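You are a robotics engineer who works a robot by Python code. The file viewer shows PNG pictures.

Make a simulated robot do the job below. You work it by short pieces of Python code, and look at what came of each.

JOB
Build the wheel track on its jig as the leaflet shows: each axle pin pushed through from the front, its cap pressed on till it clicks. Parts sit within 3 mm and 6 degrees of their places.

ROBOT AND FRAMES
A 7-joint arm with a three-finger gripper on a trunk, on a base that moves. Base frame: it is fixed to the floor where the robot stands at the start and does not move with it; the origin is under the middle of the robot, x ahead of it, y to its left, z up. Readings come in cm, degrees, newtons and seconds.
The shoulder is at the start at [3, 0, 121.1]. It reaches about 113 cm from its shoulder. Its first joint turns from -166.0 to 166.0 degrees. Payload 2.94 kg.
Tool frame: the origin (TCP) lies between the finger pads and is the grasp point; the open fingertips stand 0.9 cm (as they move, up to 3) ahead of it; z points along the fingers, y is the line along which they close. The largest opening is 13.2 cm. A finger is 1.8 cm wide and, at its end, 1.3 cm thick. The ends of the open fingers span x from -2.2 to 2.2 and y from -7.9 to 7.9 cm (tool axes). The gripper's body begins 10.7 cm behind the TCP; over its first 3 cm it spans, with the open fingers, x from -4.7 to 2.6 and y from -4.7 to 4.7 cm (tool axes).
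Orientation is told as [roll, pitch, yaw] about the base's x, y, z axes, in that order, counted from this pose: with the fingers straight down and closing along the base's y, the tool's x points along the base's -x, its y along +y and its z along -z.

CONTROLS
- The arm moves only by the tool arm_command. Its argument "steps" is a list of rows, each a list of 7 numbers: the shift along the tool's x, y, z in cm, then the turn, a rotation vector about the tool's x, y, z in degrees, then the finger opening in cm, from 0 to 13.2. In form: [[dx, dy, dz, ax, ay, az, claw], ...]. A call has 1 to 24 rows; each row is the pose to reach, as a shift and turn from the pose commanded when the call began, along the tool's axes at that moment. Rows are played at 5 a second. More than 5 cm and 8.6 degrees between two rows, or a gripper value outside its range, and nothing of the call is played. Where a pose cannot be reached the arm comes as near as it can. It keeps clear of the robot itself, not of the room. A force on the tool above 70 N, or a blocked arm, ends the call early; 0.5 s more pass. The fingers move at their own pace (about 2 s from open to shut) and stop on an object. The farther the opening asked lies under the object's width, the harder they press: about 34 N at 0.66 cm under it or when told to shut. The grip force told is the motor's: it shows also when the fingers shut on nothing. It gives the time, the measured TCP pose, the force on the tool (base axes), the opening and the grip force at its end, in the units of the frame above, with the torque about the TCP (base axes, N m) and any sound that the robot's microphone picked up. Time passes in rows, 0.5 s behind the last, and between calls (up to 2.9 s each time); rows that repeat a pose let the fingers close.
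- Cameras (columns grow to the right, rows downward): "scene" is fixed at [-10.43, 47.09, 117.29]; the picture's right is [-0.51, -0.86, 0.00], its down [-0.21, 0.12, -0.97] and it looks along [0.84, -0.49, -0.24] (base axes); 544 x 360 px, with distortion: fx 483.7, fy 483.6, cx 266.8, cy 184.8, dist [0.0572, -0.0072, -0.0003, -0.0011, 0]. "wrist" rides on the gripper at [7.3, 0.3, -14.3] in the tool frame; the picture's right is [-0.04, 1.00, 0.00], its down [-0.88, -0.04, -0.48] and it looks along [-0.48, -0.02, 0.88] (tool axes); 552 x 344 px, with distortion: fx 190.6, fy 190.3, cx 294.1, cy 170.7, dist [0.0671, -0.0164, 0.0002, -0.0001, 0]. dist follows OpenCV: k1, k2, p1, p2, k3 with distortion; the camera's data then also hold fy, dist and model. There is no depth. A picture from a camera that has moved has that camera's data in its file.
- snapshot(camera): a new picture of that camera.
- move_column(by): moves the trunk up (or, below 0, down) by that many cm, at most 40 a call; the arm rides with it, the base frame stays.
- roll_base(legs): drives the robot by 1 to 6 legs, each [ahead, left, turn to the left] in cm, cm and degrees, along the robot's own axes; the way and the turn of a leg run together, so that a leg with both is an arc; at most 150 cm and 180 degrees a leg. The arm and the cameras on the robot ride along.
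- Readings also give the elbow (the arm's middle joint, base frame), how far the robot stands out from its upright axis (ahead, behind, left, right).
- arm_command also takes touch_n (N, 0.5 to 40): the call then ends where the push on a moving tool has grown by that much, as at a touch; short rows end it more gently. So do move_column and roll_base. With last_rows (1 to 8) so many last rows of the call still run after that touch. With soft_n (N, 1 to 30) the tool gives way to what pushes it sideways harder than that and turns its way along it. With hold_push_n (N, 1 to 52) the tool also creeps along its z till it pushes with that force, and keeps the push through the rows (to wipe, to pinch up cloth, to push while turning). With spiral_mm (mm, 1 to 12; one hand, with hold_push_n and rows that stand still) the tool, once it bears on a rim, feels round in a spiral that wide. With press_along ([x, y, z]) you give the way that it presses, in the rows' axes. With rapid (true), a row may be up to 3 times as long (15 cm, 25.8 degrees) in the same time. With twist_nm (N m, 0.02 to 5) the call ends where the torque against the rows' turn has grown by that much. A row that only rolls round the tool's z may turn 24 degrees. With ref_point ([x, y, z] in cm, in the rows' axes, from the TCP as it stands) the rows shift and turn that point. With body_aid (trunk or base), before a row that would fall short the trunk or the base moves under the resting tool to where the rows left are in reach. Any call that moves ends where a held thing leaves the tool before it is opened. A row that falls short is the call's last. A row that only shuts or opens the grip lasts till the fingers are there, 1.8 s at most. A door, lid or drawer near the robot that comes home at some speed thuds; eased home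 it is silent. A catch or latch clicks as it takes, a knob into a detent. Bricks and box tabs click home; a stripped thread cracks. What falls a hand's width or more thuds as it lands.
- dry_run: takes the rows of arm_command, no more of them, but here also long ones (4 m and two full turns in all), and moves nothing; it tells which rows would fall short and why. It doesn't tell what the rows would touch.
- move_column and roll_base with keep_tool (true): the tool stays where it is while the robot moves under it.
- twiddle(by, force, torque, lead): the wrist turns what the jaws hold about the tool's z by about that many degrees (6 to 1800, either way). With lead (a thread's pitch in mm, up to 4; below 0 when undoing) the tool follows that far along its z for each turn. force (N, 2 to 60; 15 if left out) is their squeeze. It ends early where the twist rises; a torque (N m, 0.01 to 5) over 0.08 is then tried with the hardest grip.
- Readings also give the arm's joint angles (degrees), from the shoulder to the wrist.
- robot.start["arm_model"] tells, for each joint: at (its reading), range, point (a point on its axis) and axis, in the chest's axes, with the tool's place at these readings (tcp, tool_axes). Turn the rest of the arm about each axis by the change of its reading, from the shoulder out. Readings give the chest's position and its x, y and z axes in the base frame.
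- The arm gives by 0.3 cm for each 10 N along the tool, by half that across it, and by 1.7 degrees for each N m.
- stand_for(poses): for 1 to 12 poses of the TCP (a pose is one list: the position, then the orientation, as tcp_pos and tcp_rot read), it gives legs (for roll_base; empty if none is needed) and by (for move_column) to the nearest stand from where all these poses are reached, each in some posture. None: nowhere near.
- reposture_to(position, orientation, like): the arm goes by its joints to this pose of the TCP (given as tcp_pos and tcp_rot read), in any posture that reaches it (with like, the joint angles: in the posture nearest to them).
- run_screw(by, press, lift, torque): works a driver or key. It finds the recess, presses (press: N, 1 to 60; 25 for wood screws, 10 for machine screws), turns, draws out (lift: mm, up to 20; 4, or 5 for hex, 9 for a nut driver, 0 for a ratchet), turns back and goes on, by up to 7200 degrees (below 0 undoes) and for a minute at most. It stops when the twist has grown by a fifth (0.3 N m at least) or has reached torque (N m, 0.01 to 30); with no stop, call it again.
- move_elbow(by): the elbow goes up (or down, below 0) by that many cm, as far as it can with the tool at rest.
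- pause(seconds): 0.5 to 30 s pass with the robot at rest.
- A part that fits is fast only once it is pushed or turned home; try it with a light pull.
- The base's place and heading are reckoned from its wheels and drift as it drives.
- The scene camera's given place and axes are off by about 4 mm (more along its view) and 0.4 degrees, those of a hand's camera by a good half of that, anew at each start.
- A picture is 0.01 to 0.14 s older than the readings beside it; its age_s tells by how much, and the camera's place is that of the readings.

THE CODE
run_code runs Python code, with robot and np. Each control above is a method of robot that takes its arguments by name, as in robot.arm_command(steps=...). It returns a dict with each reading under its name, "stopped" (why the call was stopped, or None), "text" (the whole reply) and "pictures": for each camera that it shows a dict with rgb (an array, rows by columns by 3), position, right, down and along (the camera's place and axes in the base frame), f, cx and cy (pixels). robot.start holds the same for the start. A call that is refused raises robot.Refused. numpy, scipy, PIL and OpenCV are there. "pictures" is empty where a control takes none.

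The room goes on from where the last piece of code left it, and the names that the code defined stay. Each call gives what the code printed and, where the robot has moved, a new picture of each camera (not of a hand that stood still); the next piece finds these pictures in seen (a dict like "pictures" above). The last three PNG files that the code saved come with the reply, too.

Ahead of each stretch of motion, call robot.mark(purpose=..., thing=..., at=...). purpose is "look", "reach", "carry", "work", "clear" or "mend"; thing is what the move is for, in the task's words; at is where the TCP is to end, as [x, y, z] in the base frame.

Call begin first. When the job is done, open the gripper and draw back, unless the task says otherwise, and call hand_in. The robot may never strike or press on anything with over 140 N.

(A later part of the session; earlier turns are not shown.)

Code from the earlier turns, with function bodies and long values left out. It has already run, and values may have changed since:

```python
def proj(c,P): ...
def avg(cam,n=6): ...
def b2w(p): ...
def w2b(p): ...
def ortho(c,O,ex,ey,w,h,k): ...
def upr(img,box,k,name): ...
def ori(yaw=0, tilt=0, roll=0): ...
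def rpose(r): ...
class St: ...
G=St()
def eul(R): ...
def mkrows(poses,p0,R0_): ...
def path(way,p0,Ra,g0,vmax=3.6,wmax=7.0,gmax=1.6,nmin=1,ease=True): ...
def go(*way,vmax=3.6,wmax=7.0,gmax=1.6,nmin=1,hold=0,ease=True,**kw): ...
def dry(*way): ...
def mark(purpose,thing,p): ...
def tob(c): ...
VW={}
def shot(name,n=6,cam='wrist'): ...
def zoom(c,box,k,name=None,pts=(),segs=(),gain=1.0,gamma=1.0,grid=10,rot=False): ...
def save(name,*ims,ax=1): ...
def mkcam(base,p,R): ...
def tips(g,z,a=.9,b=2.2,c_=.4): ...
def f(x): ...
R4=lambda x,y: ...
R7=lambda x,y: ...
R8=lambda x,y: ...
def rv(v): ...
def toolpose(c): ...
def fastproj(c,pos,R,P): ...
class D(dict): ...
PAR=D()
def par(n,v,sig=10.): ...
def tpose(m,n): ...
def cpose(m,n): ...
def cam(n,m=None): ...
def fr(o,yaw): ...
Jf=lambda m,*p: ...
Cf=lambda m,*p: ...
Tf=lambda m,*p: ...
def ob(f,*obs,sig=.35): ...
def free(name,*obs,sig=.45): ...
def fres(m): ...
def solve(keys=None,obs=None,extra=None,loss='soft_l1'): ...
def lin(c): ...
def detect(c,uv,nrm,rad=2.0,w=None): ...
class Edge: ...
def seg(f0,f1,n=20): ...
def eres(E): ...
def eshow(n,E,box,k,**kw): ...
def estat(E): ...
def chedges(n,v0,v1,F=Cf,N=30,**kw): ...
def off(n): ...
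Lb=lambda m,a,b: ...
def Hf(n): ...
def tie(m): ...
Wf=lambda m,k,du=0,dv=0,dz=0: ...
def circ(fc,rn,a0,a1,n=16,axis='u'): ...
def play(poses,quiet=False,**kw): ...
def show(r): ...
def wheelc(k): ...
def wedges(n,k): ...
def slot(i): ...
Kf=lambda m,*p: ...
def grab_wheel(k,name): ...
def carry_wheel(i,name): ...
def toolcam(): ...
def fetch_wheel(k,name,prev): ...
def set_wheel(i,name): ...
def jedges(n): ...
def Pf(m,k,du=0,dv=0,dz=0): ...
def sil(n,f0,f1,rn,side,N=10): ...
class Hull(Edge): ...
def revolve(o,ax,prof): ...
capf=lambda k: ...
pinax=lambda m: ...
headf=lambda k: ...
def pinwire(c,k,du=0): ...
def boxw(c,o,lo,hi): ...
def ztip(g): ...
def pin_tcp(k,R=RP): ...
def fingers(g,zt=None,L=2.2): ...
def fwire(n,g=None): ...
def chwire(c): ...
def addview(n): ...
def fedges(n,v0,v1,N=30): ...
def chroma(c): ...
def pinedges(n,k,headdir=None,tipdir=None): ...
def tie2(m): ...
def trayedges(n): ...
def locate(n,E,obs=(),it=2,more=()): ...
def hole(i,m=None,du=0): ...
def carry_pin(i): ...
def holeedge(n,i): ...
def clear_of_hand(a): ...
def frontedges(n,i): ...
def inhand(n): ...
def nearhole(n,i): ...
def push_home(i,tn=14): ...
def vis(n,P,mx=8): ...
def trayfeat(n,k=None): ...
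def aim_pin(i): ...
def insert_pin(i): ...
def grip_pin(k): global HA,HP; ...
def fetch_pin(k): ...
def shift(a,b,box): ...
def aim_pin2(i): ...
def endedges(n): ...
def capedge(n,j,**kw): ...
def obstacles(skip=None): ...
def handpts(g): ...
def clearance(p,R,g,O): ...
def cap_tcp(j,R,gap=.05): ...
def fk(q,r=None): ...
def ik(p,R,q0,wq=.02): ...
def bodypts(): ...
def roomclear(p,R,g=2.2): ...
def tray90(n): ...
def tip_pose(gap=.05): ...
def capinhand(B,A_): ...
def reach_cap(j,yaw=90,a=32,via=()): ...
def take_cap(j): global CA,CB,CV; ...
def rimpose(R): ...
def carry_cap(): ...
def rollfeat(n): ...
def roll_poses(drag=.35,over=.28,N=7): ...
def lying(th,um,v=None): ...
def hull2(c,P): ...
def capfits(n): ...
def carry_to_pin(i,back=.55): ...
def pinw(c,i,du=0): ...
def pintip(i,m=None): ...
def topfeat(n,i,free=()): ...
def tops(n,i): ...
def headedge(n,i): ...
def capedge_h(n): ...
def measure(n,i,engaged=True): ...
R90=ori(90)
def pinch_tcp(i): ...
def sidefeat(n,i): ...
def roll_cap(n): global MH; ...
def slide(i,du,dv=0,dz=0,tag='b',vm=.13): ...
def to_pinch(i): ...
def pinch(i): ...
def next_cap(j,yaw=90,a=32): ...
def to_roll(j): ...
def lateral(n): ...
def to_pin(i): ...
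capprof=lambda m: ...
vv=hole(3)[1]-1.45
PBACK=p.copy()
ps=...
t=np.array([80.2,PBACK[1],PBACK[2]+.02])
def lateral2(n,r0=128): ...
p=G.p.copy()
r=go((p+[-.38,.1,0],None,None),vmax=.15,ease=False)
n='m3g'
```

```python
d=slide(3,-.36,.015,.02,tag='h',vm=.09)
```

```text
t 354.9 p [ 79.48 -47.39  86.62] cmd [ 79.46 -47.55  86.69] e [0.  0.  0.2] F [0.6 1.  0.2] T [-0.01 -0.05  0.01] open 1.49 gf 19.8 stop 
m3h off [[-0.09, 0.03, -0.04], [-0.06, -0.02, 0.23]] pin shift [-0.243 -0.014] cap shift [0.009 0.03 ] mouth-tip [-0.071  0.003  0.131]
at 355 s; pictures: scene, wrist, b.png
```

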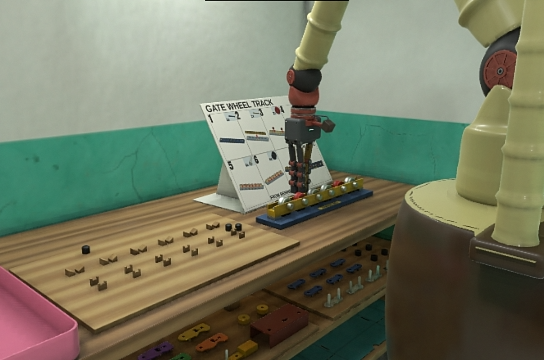

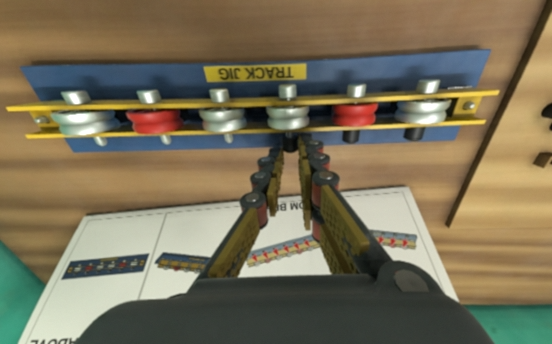

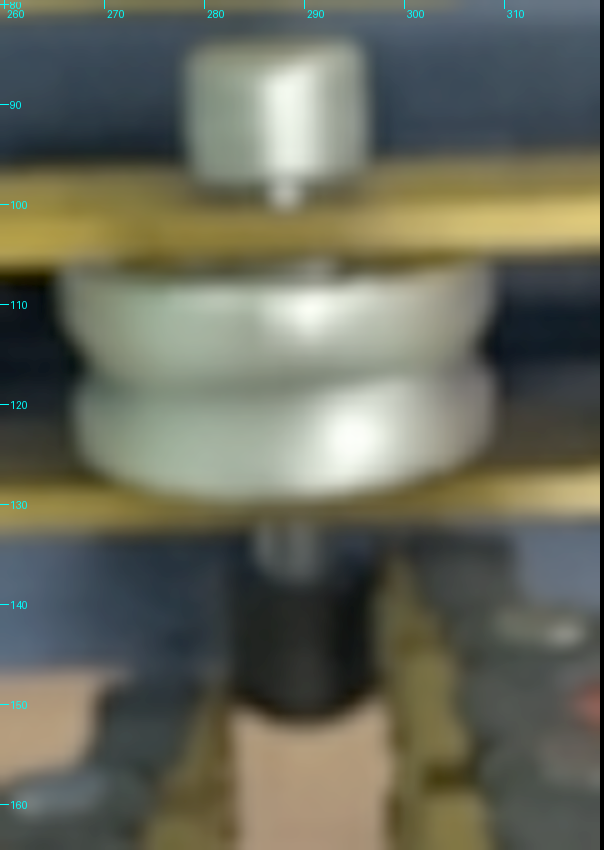

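```python
def step(i,du,dv=0,dz=0,tag='x',tn=3.5,pre=True):
    p=G.p.copy();mark('work','cap',p+[du,dv,dz])
    way=([(p+[0,dv,dz],None,None)]*2 if pre and (dv or dz) else [])+[(p+[du,dv,dz],None,None)]
    r=go(*way,vmax=.07,touch_n=tn,ease=False)
    n='m%d%s'%(i,tag);shot(n,10);addview(n);d,E=measure(n,i);print('true',tpose(PAR,n)[0].round(3))
    return n
n=step(3,-.12,-.09,-.01,'i')
save('b.png',*[zoom(VW[m],(264,78,314,158),9,gamma=.55) for m in('m3h',n)])
```

```text
t 356.1 p [ 79.29 -47.55  86.59] cmd [ 79.34 -47.64  86.68] e [0.  0.  0.2] F [ 0.2  0.1 -0.2] T [ 0.01 -0.01 -0.01] open 1.49 gf 20.0 stop 
m3i off [[-0.13, 0.06, -0.0], [-0.12, -0.03, 0.18]] pin shift [-0.288 -0.014] cap shift [0.007 0.029] mouth-tip [-0.188 -0.062  0.158]
true [ 79.207 -47.582  86.683]
at 356 s; pictures: scene, wrist, b.png
```

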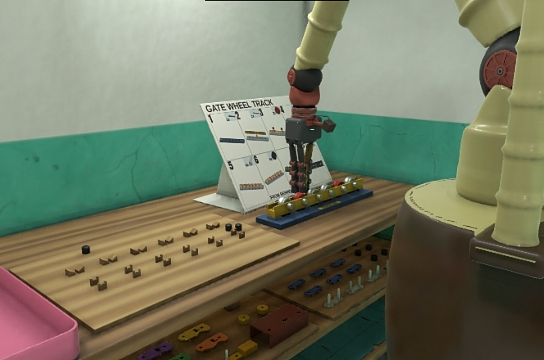

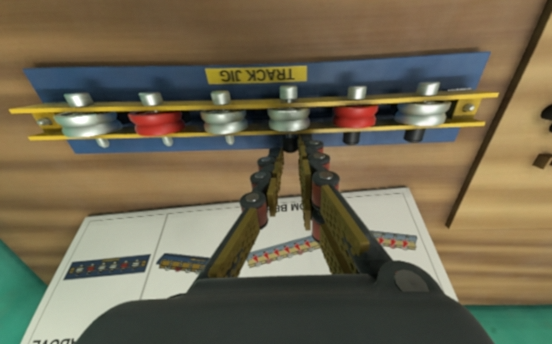

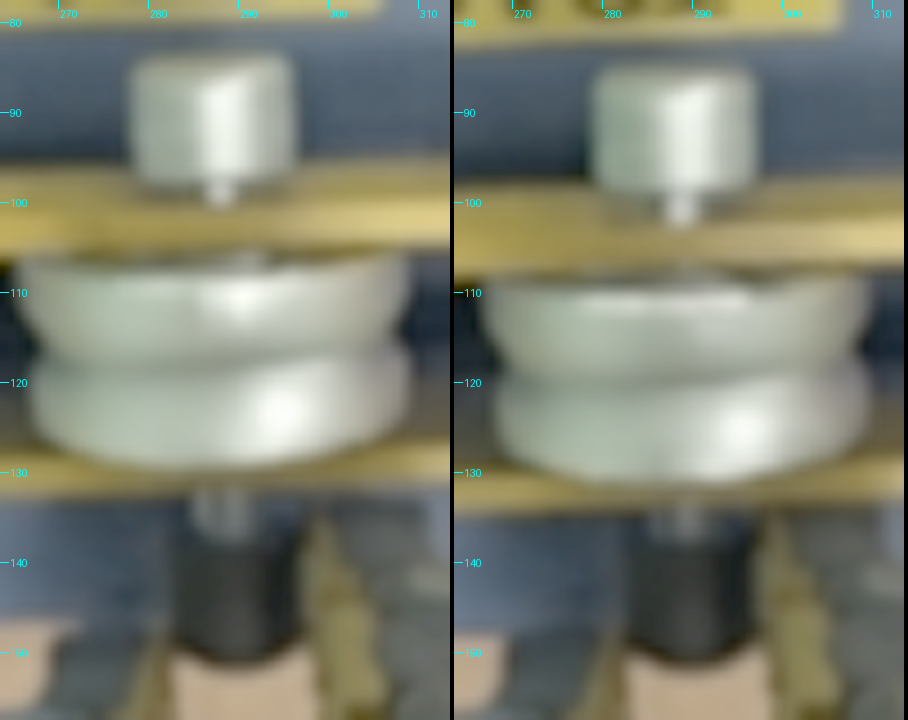

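```python
s=shot('s3i',30,'scene')
print([k for k in VW if k.startswith('s')])
for m in('s0s','s3i'): print(m,proj(VW[m],np.array([hole(3)+[1.25,0,1.73],hole(3)+[-.88,0,0]])).round(1))
save('a.png',*[zoom(VW[m],(290,175,345,210),16,gamma=.8) for m in('s0s','s3i')],ax=0)
```

```text
['s1', 's2', 's3', 's4', 's5', 's6', 's7', 's8', 's9', 's10', 's11', 's0', 's0s', 's3i']
s0s [[313.3 191.8]
 [319.8 199.9]]
s3i [[313.3 191.8]
 [319.8 199.9]]
at 356 s; pictures: a.png
```

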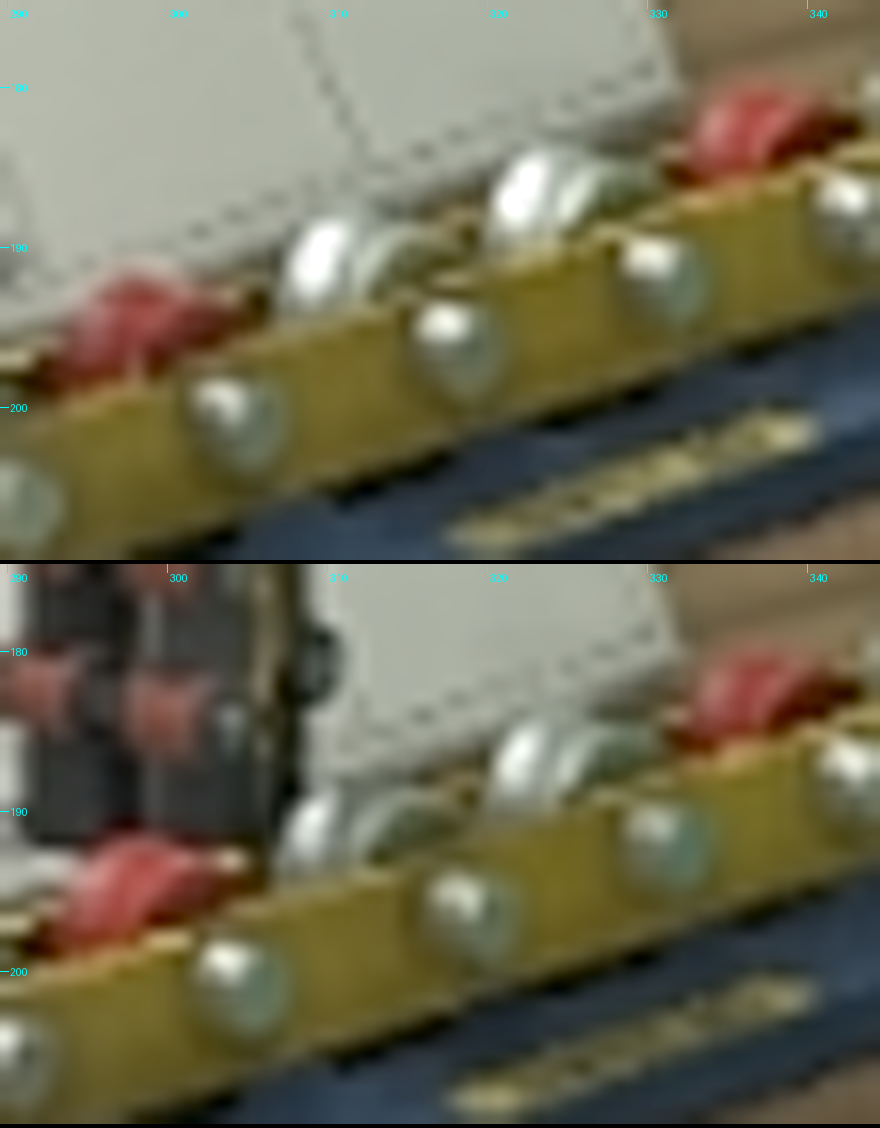

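```python
n=step(3,-.13,-.07,0,'j')
save('b.png',*[zoom(VW[m],(264,78,314,158),9,gamma=.55) for m in('m3i',n)])
```

```text
t 357.2 p [ 79.16 -47.6   86.62] cmd [ 79.21 -47.71  86.68] e [0.  0.  0.2] F [-0.2 -0.6  0. ] T [-0.01 -0.02 -0.02] open 1.49 gf 19.6 stop 
m3j off [[-0.11, 0.05, -0.06], [-0.1, -0.05, 0.2]] pin shift [-0.258  0.002] cap shift [0.009 0.043] mouth-tip [-0.326 -0.144  0.098]
true [ 79.1   -47.662  86.624]
at 357 s; pictures: scene, wrist, b.png
```

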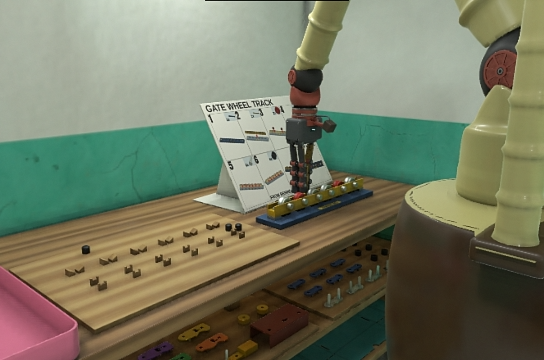

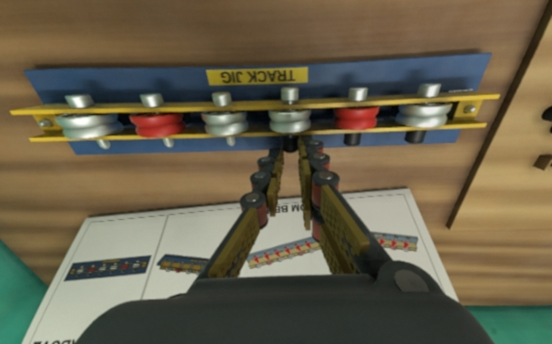

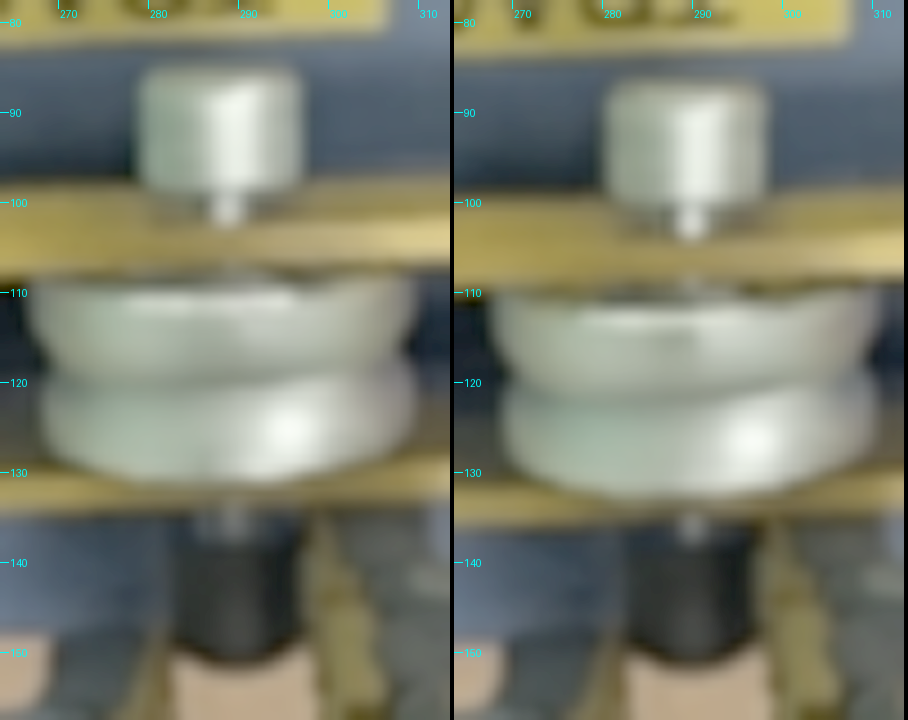

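```python
n=step(3,-.42,0,0,'k',tn=5)
save('b.png',*[zoom(VW[m],(264,78,314,158),9,gamma=.55) for m in('m3j',n,'m1z','m2c')])
```

```text
t 359.4 p [ 79.05 -47.63  86.67] cmd [ 79.03 -47.71  86.68] e [0.1 0.  0.1] F [1.8 1.2 0.6] T [ 0.05 -0.04 -0.02] open 1.49 gf 19.6 stop stopped in row 7: the force on the tool changed by as much a
m3k off [[-0.08, 0.03, -0.02], [-0.04, -0.05, 0.01]] pin shift [-0.341  0.01 ] cap shift [0.007 0.034] mouth-tip [-0.389 -0.171  0.134]
true [ 78.951 -47.681  86.66 ]
at 359 s; pictures: scene, wrist, b.png
```

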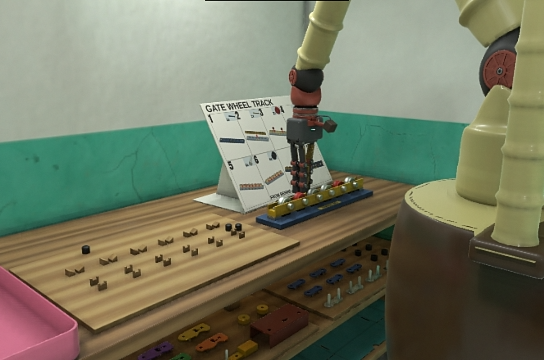

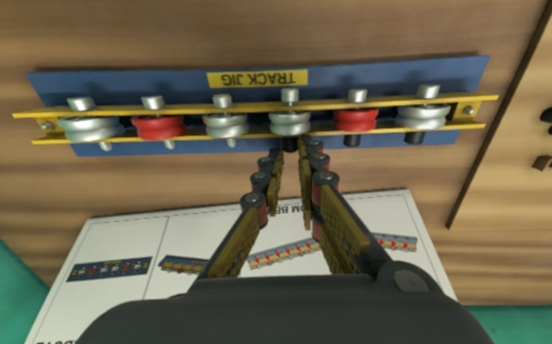

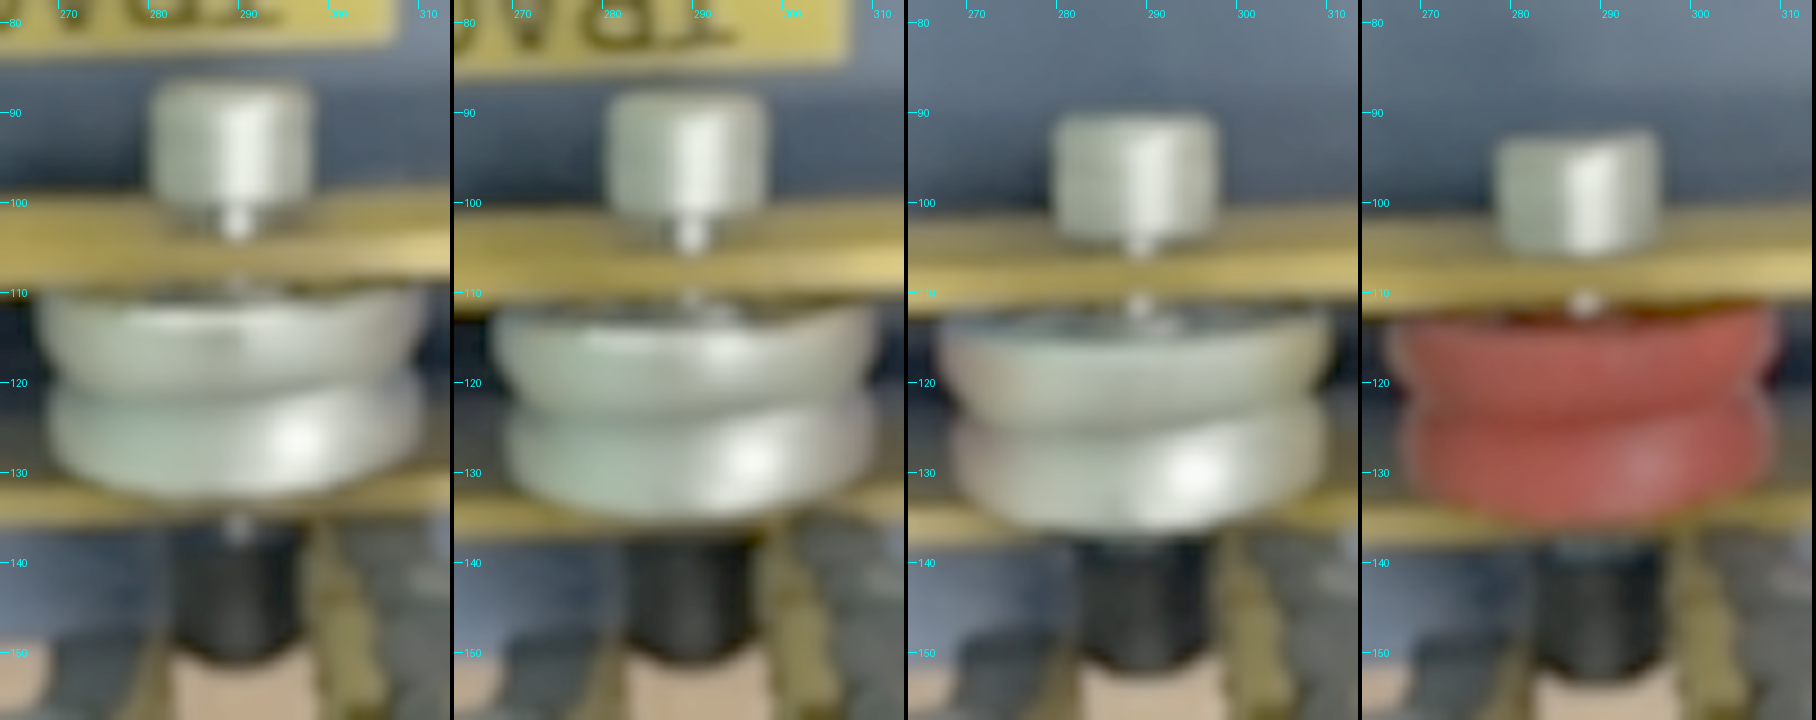

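```python
def edge_y(m,x0,x1,y0,y1,sg,ch=(1,1,0)):
    a=(VW[m]['rgb'].astype(float)[y0:y1,x0:x1]@np.array(ch,float)).mean(1);g=sg*np.gradient(a);k=np.argmax(g[1:-1])+1
    return y0+k+.5*(g[k-1]-g[k+1])/(g[k-1]-2*g[k]+g[k+1])
def backproj(m,uv,z):
    c=cam(m);f=lambda q:proj(c,np.array([q[0],q[1],z]))[0]-uv
    from scipy.optimize import least_squares
    return least_squares(f,[75,tpose(PAR,m)[0][1]]).x
def fine(m,i):
    c=cam(m);out=[]
    dd=PAR[m+'_d'][0]
    P=pintip(i)-[PAR.pl-dd,0,0];uv=proj(c,P)[0];x=int(round(uv[0]));y=int(round(uv[1]))
    ys=[edge_y(m,x-7,x-2,y-5,y+5,1),edge_y(m,x+3,x+8,y-5,y+5,1)]
    uh=backproj(m,[x+.0,np.mean(ys)],83.72)[0]
    W=[]
    for sv in(-1,1):
        P=np.array([PAR.K[0]+PAR.cw,hole(i)[1]+sv*2.8,PAR.K[2]]);uv=proj(c,P)[0];x=int(round(uv[0]));y=int(round(uv[1]))
        if sv==1: P[1]=hole(i)[1]+3.6;uv=proj(c,P)[0];x=int(round(uv[0]));y=int(round(uv[1]))
        yy=edge_y(m,x-3,x+4,y-3,y+4,-1,(1,.5,-1));W.append(backproj(m,[x,yy],PAR.K[2])[0])
    return uh,np.mean(W)
for i,ms in((1,['t1','t1b','t1c','m1z']),(2,['m2a','m2b','m2c']),(3,['m3'+k for k in'abcdefghijk'])):
    for m in ms:
        uh,uw=fine(m,i);p,R=tpose(PAR,m)
        print(m,'head %.3f wall %.3f diff %.3f'%(uh,uw,uh-uw+3.42),'tcp',p.round(2),'cmd',VW[m]['cmd'][0].round(2),'pin d',PAR[m+'_d'].round(3))
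```

```text
t1 head 73.456 wall 76.898 diff -0.021 tcp [ 80.14 -36.34  86.37] cmd [ 80.11 -36.3   86.4 ] pin d [-0.026 -0.007]
t1b head 73.298 wall 76.892 diff -0.175 tcp [ 79.19 -36.4   86.46] cmd [ 79.23 -36.3   86.44] pin d [-0.165 -0.033]
t1c head 73.285 wall 76.895 diff -0.190 tcp [ 78.99 -36.45  86.38] cmd [ 79.03 -36.38  86.42] pin d [-0.175 -0.013]
m1z head 73.233 wall 76.842 diff -0.189 tcp [ 78.94 -36.43  86.43] cmd [ 78.99 -36.38  86.42] pin d [-0.221 -0.013]
m2a head 73.417 wall 76.857 diff -0.019 tcp [ 80.13 -41.95  86.27] cmd [ 80.17 -41.89  86.33] pin d [-0.063  0.012]
m2b head 73.419 wall 76.859 diff -0.020 tcp [ 79.3  -41.88  86.35] cmd [ 79.25 -41.89  86.36] pin d [-0.055 -0.027]
m2c head 73.395 wall 76.852 diff -0.037 tcp [ 78.94 -41.94  86.44] cmd [ 78.99 -41.95  86.36] pin d [-0.062 -0.049]
m3a head 73.404 wall 76.862 diff -0.039 tcp [ 80.19 -47.41  86.51] cmd [ 80.23 -47.49  86.52] pin d [-0.042 -0.007]
m3b head 73.289 wall 76.865 diff -0.156 tcp [ 79.39 -47.61  86.47] cmd [ 79.43 -47.65  86.54] pin d [-0.18  -0.032]
m3c head 73.190 wall 76.869 diff -0.259 tcp [ 79.24 -47.64  86.62] cmd [ 79.26 -47.67  86.65] pin d [-0.266  0.015]
m3d head 73.164 wall 76.867 diff -0.283 tcp [ 79.05 -47.62  86.68] cmd [ 79.13 -47.67  86.65] pin d [-0.298  0.015]
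m3e head 73.094 wall 76.859 diff -0.345 tcp [ 78.97 -47.65  86.62] cmd [ 79.03 -47.67  86.65] pin d [-0.339  0.008]
m3f head 73.427 wall 76.871 diff -0.024 tcp [ 79.99 -47.69  86.61] cmd [ 80.2  -47.67  86.67] pin d [-0.028 -0.006]
m3g head 73.433 wall 76.873 diff -0.021 tcp [ 79.68 -47.59  86.61] cmd [ 79.82 -47.57  86.67] pin d [-0.028 -0.012]
m3h head 73.204 wall 76.874 diff -0.250 tcp [ 79.37 -47.52  86.66] cmd [ 79.46 -47.55  86.69] pin d [-0.243 -0.014]
m3i head 73.154 wall 76.877 diff -0.303 tcp [ 79.21 -47.58  86.68] cmd [ 79.34 -47.64  86.68] pin d [-0.288 -0.014]
m3j head 73.158 wall 76.870 diff -0.292 tcp [ 79.1  -47.66  86.62] cmd [ 79.21 -47.71  86.68] pin d [-0.258  0.002]
m3k head 73.093 wall 76.858 diff -0.345 tcp [ 78.95 -47.68  86.66] cmd [ 79.03 -47.71  86.68] pin d [-0.341  0.01 ]
at 359 s; pictures: none, as the robot has not moved
```

```python
def rehome(i,t):
    p=G.p.copy();vv=hole(i)[1]-1.45;mark('mend','axle pin',[71.25,vv,86.3])
    ps=[(p+[.35,0,0],G.R,G.g),(p+[.8,0,0],G.R,G.g),(p+[1.0,0,.05],G.R,G.g)]
    ps+=path([(p+[.8,-.2,2.9],None,None),([75.5,p[1]-.7,p[2]+3.7],None,None),([70.6,vv,p[2]+3.0],None,None),([70.4,vv,86.3],None,None)],*ps[-1],2.6,7,1.6,1,True)
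    r=play(ps,quiet=True);assert 'out of reach' not in r['text'] and not r['stopped']
    r=go((G.p+[1.25,0,0],None,None),vmax=.18,touch_n=4,ease=False)
    assert r['stopped'] and G.p[0]>71.05
    p=G.p.copy();t=np.array(t,float);mark('mend','cap',t)
    ps=path([(p+[-.5,0,.3],None,None),(p+[-.4,.2,3.3],None,None),([75.5,p[1]+.7,90.3],None,None),([80.9,t[1],89.3],None,None),(t+[1.3,0,.1],None,None)],G.p,G.R,G.g,2.6,7,1.6,1,True)
    ps+=[(t+[x,0,0],G.R,G.g) for x in(.9,.55,.25,.08,0)]
    r=play(ps);assert 'out of reach' not in r['text']
rehome(3,[79.86,-47.605,86.585])
n='m3l';shot(n,10);addview(n);d,E=measure(n,3);print('pin px',round(lateral2(n),2),tpose(PAR,n)[0].round(3),fine(n,3))
save('b.png',*[zoom(VW[m],(264,78,314,158),9,gamma=.55) for m in('m3g',n)],zoom(VW[n],(274,120,306,158),18,gamma=.55))
```

```text
t 364.6 p [ 71.16 -49.01  86.25] cmd [ 71.16 -48.97  86.3 ] e [0.  0.1 0.2] F [-0.6 -0.8 -0.4] T [-0.    0.02 -0.01] open 1.49 gf 19.2 stop stopped in row 7: the force on the tool changed by as much a
t 367.6 p [ 79.79 -47.53  86.44] cmd [ 79.86 -47.6   86.58] e [0.  0.  0.2] F [0.7 1.  0.1] T [-0.    0.03 -0.04] open 1.49 gf 19.6 stop 
m3l off [[-0.09, 0.03, -0.04], [-0.06, 0.01, 0.17]] pin shift [-0.048 -0.016] cap shift [0.007 0.016] mouth-tip [ 0.129 -0.061  0.026]
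pin px 289.2 [ 79.765 -47.573  86.55 ] (np.float64(73.40771985680075), np.float64(76.87219485733505))
at 368 s; pictures: scene, wrist, b.png
```

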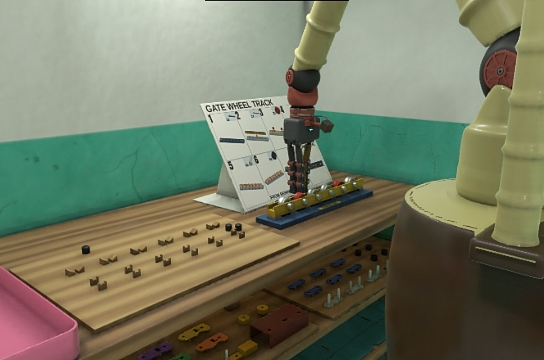

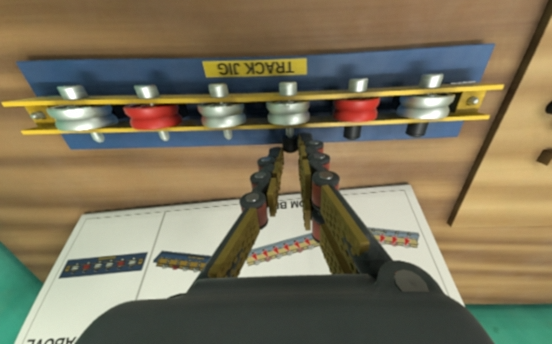

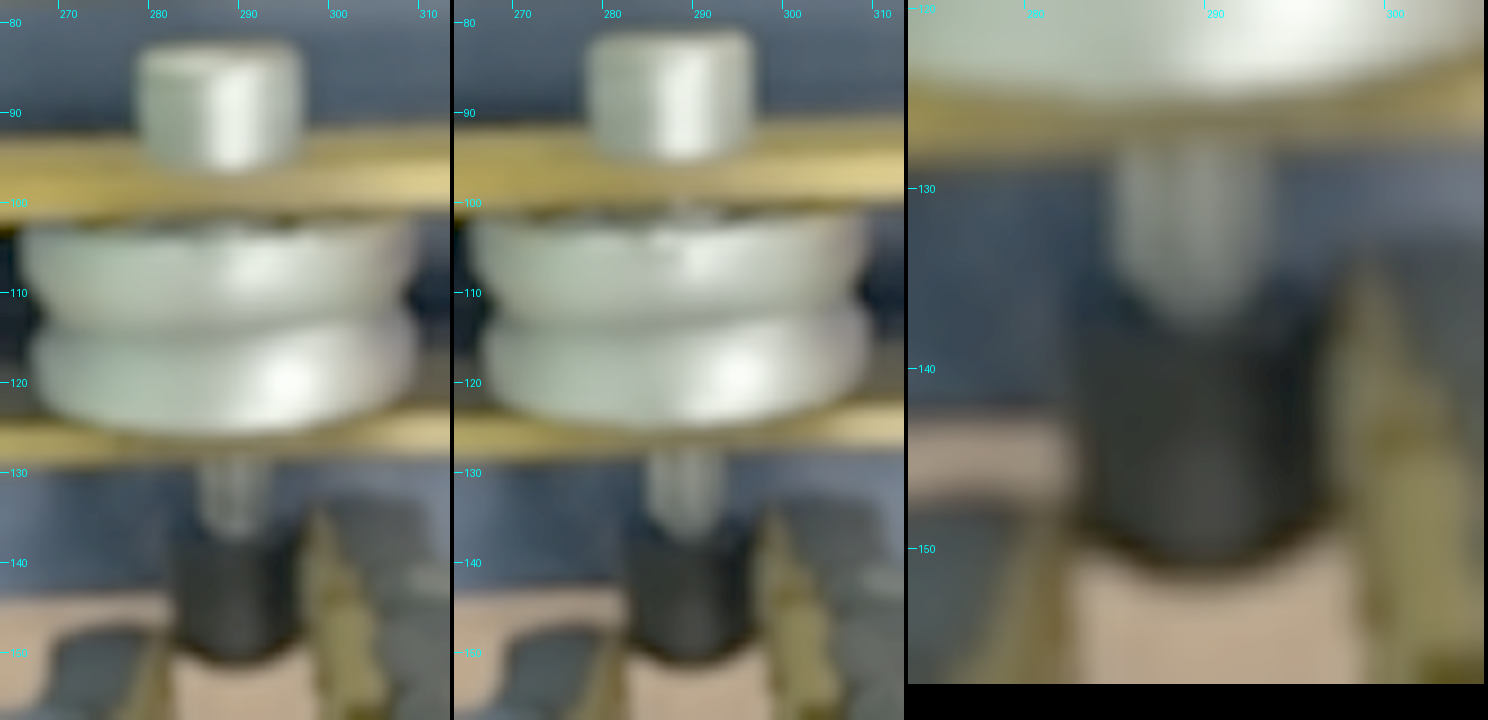

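```python
def step(i,du,dv=0,dz=0,tag='x',tn=3.5,pre=False,vm=.12):
    p=G.p.copy();mark('work','cap',p+[du,dv,dz])
    way=([(p+[0,dv,dz],None,None)] if pre else [])+[(p+[du,dv,dz],None,None)]
    r=go(*way,vmax=vm,touch_n=tn,ease=False)
    n='m%d%s'%(i,tag);shot(n,10);addview(n);d,E=measure(n,i);uh,uw=fine(n,i);print('true',tpose(PAR,n)[0].round(3),'pin out %.3f'%(uh-uw+3.42))
    return n
n=step(3,-.3,-.02,0,'m')
save('b.png',*[zoom(VW[m],(264,78,314,158),9,gamma=.55) for m in('m3l',n)],zoom(VW[n],(274,120,306,158),18,gamma=.55))
```

```text
t 368.7 p [ 79.52 -47.59  86.43] cmd [ 79.56 -47.62  86.58] e [0.  0.1 0.2] F [0.8 0.5 0.1] T [ 0.04 -0.03 -0.03] open 1.49 gf 19.3 stop 
m3m off [[-0.02, 0.02, -0.06], [-0.05, 0.04, 0.19]] pin shift [-0.062 -0.031] cap shift [0.008 0.033] mouth-tip [-0.087 -0.066  0.003]
true [ 79.538 -47.609  86.526] pin out -0.066
at 369 s; pictures: scene, wrist, b.png
```

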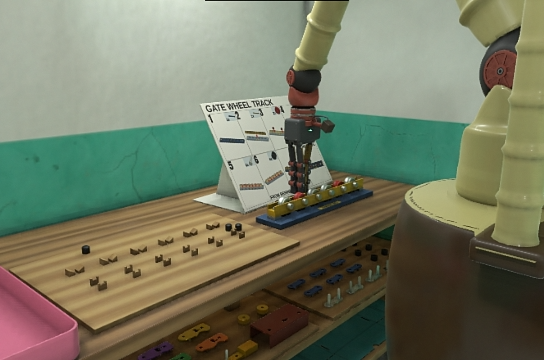

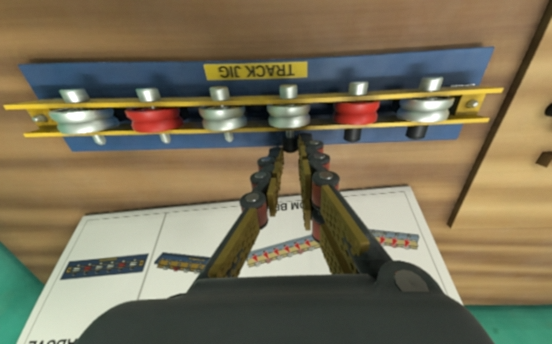

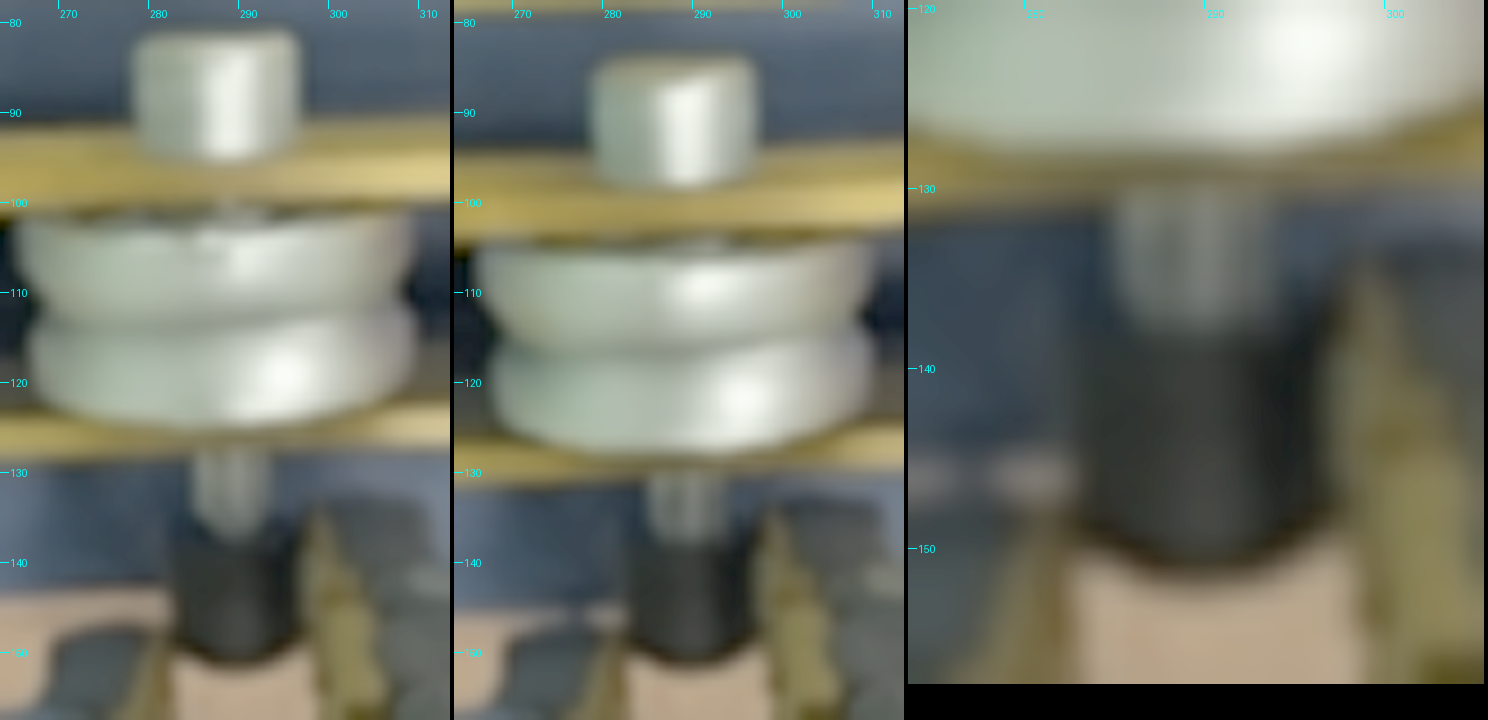

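```python
n=step(3,-.11,-.035,.045,'n',pre=True,vm=.12)
save('b.png',*[zoom(VW[m],(264,78,314,158),9,gamma=.55) for m in('m3m',n)],zoom(VW[n],(274,120,306,158),18,gamma=.55))
```

```text
t 369.4 p [ 79.4  -47.64  86.48] cmd [ 79.45 -47.66  86.63] e [0.  0.  0.2] F [-0.7  0.6 -0.3] T [-0.01 -0.02  0.03] open 1.49 gf 19.4 stop 
m3n off [[-0.04, 0.05, -0.08], [-0.09, 0.03, 0.19]] pin shift [-0.112 -0.019] cap shift [0.006 0.037] mouth-tip [-0.163 -0.075  0.028]
true [ 79.41  -47.609  86.551] pin out -0.113
at 369 s; pictures: scene, wrist, b.png
```

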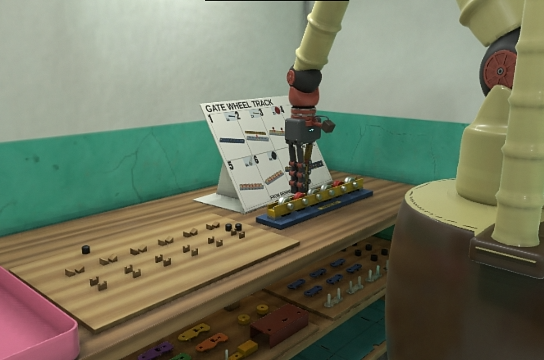

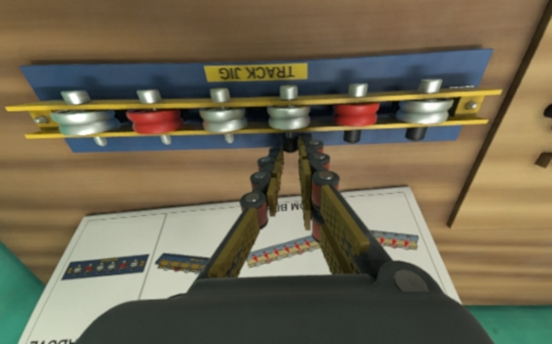

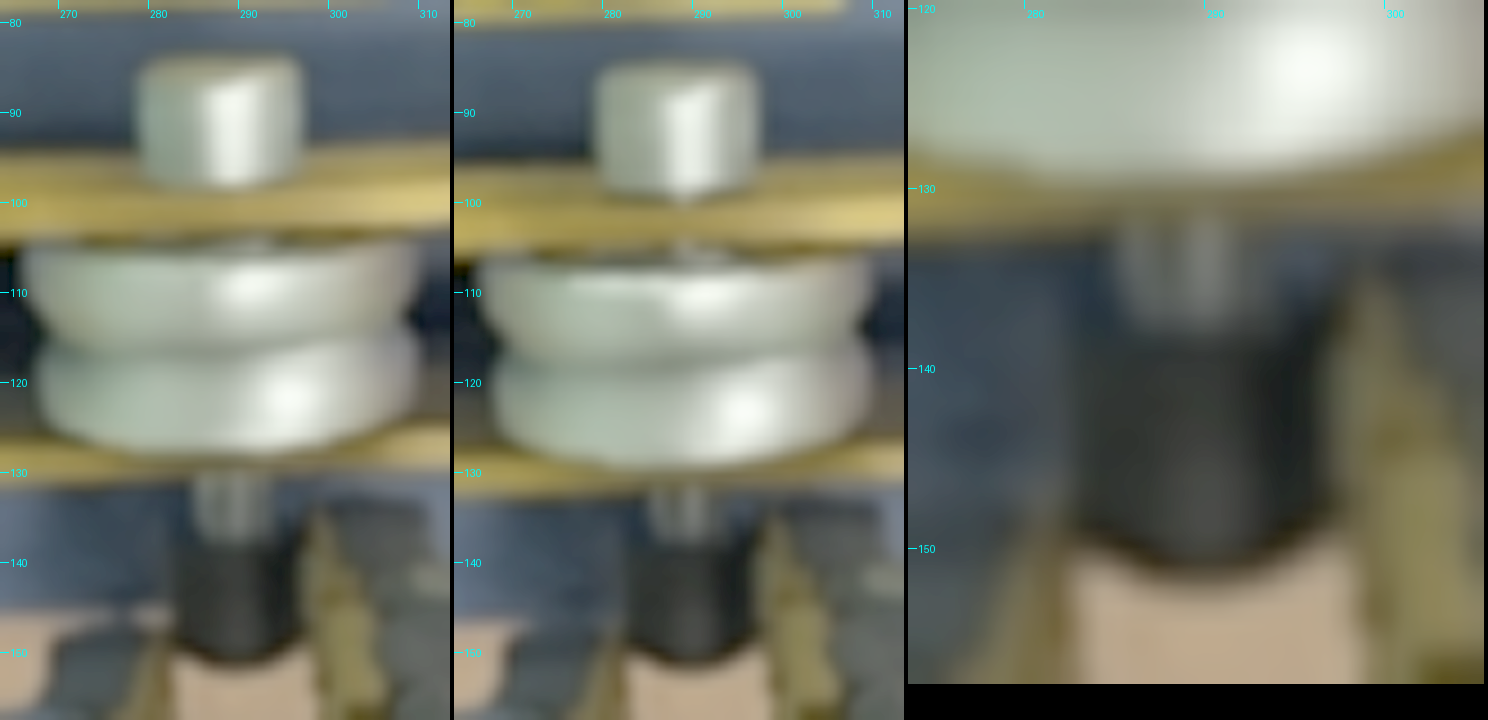

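```python
p=G.p.copy();mark('work','cap',p+[-.15,-.06,.05])
q=np.array([p[0],-47.72,86.675])
r=play([(q+[.02,0,0],G.R,G.g)]*2+[(q+[-.15,0,0],G.R,G.g)])
n='m3o_';shot(n,10);addview(n);d,E=measure(n,3);uh,uw=fine(n,3);print('true',tpose(PAR,n)[0].round(3),'pin out %.3f'%(uh-uw+3.42))
save('b.png',*[zoom(VW[m],(264,78,314,158),9,gamma=.55) for m in('m3n',n)],zoom(VW[n],(274,120,306,158),18,gamma=.55))
```

```text
t 370.4 p [ 79.39 -47.73  86.61] cmd [ 79.3  -47.72  86.68] e [0.  0.  0.2] F [-0.3  0.4  0.3] T [0.01 0.03 0.03] open 1.49 gf 18.5 stop 
m3o_ off [[-0.04, 0.05, -0.03], [-0.06, -0.03, 0.2]] pin shift [-0.168 -0.006] cap shift [0.008 0.027] mouth-tip [-0.256 -0.162  0.119]
true [ 79.26  -47.674  86.644] pin out -0.147
at 370 s; pictures: scene, wrist, b.png
```

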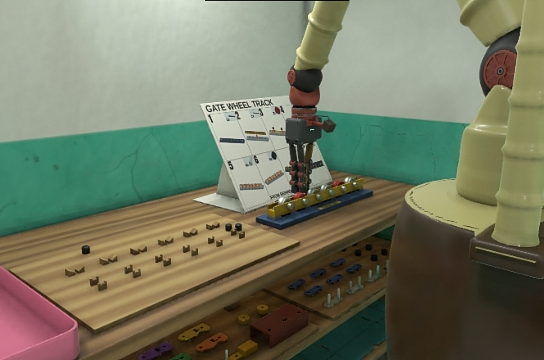

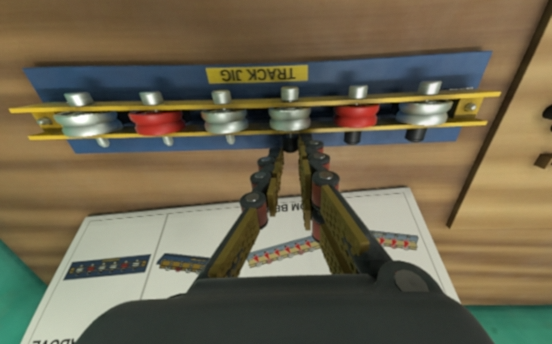

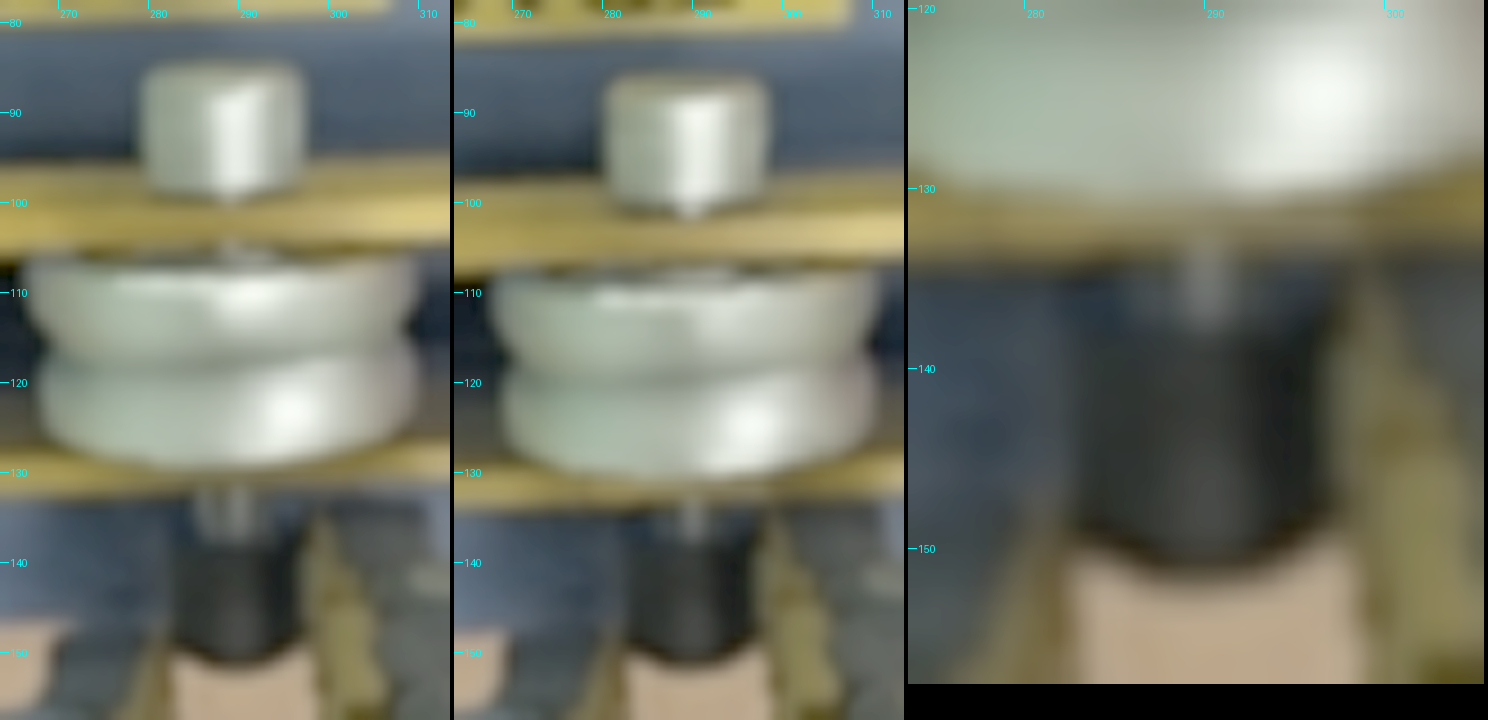

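```python
p=G.p.copy();q=np.array([p[0],-47.65,86.595]);mark('work','cap',[78.97,q[1],q[2]])
r=play([(q+[.02,0,0],G.R,G.g),(np.r_[78.97,q[1],q[2]],G.R,G.g)])
n='m3p';shot(n,10);addview(n);d,E=measure(n,3);uh,uw=fine(n,3);print('true',tpose(PAR,n)[0].round(3),'pin out %.3f'%(uh-uw+3.42))
save('b.png',*[zoom(VW[m],(264,78,314,158),9,gamma=.55) for m in('m3o_',n,'m1z','m2c')])
```

```text
t 371.7 p [ 79.06 -47.52  86.41] cmd [ 78.97 -47.65  86.6 ] e [0.1 0.  0.2] F [1.3 0.4 1. ] T [ 0.03  0.01 -0.05] open 1.49 gf 19.8 stop 
m3p off [[-0.01, 0.04, -0.06], [-0.04, -0.02, 0.13]] pin shift [-0.226 -0.033] cap shift [0.006 0.051] mouth-tip [-0.493 -0.048  0.011]
true [ 78.963 -47.614  86.535] pin out -0.216
at 372 s; pictures: scene, wrist, b.png
```

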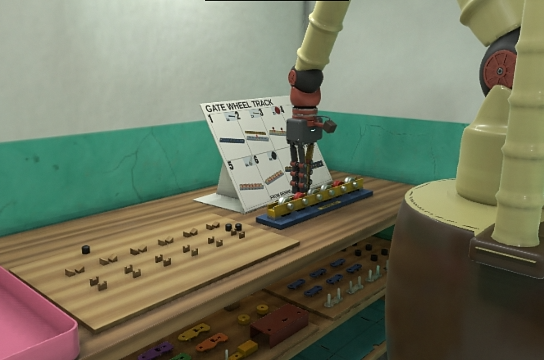

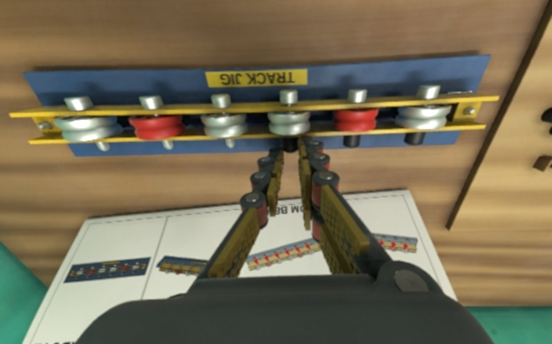

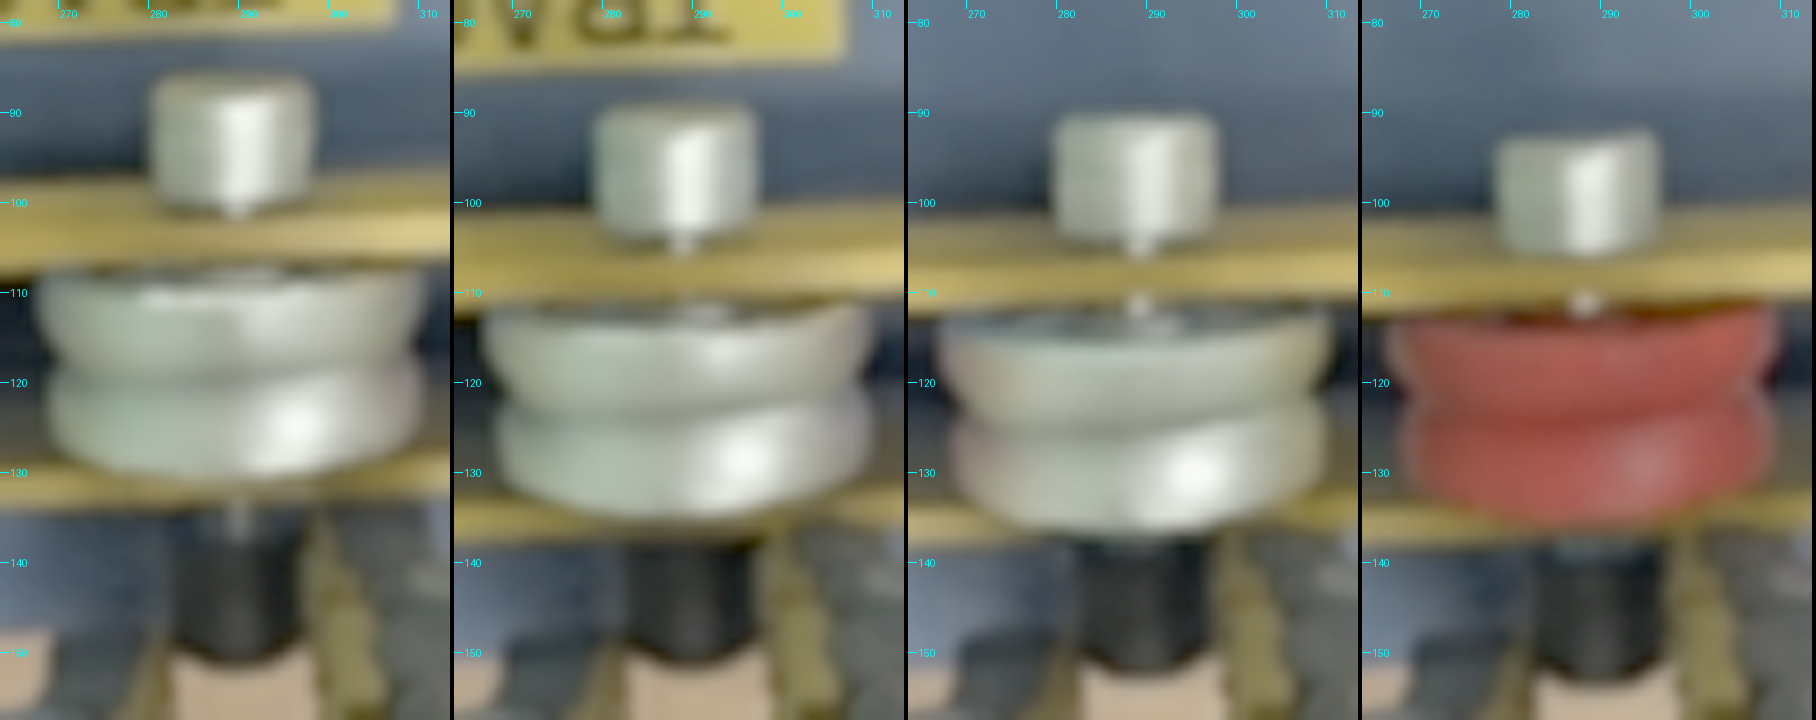

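```python
def to_pinch(i):
    mark('clear','cap',G.p+G.off)
    r=go((G.p+[0,0,.01],None,2.2),gmax=5,hold=1,quiet=True)
    c=shot('m%do'%i,4)
    dark=c['rgb'][141:147,286:294].mean();print('dark',round(dark,1))
    save('b.png',*[zoom(VW[m],(264,110,314,165),11,gamma=.6) for m in('m1o','m2o','m%do'%i)])
    assert dark<60
    p=G.p.copy();w=pinch_tcp(i);mark('reach','cap',w)
    r=go((p+[.15,0,1.6],None,2.4),(p+[-.3,0,3.3],ori(8),3.4),(np.r_[w[0]+1,w[1],p[2]+3.6],ori(60),6),(w+[0,0,2.2],R90,7.0))
    assert 'out of reach' not in r['text']
    n='p%da'%i;shot(n,6);addview(n);E=sidefeat(n,i);locate(n,E,it=3);print(np.round(off(n),2).tolist(),r['joint angles'])
    save('a.png',eshow(n,E,(200,0,380,260),4),zoom(VW[n],(250,115,335,185),12,gamma=.7))
to_pinch(3)
```

```text
dark 19.8
t 376.5 p [ 75.75 -47.49  88.02] cmd [ 75.84 -47.52  88.14] e [ 0.2 -0.1 89.9] F [-0.6 -0.   0.5] T [0.02 0.   0.02] open 7.01 gf 0.0 stop 
[[-0.08, 0.01, -0.14], [0.0, 0.36, -0.03]] [19.8, 28.4, 17.9, 102.2, -0.1, 31.4, -109.7]
at 377 s; pictures: scene, wrist, b.png, a.png
```

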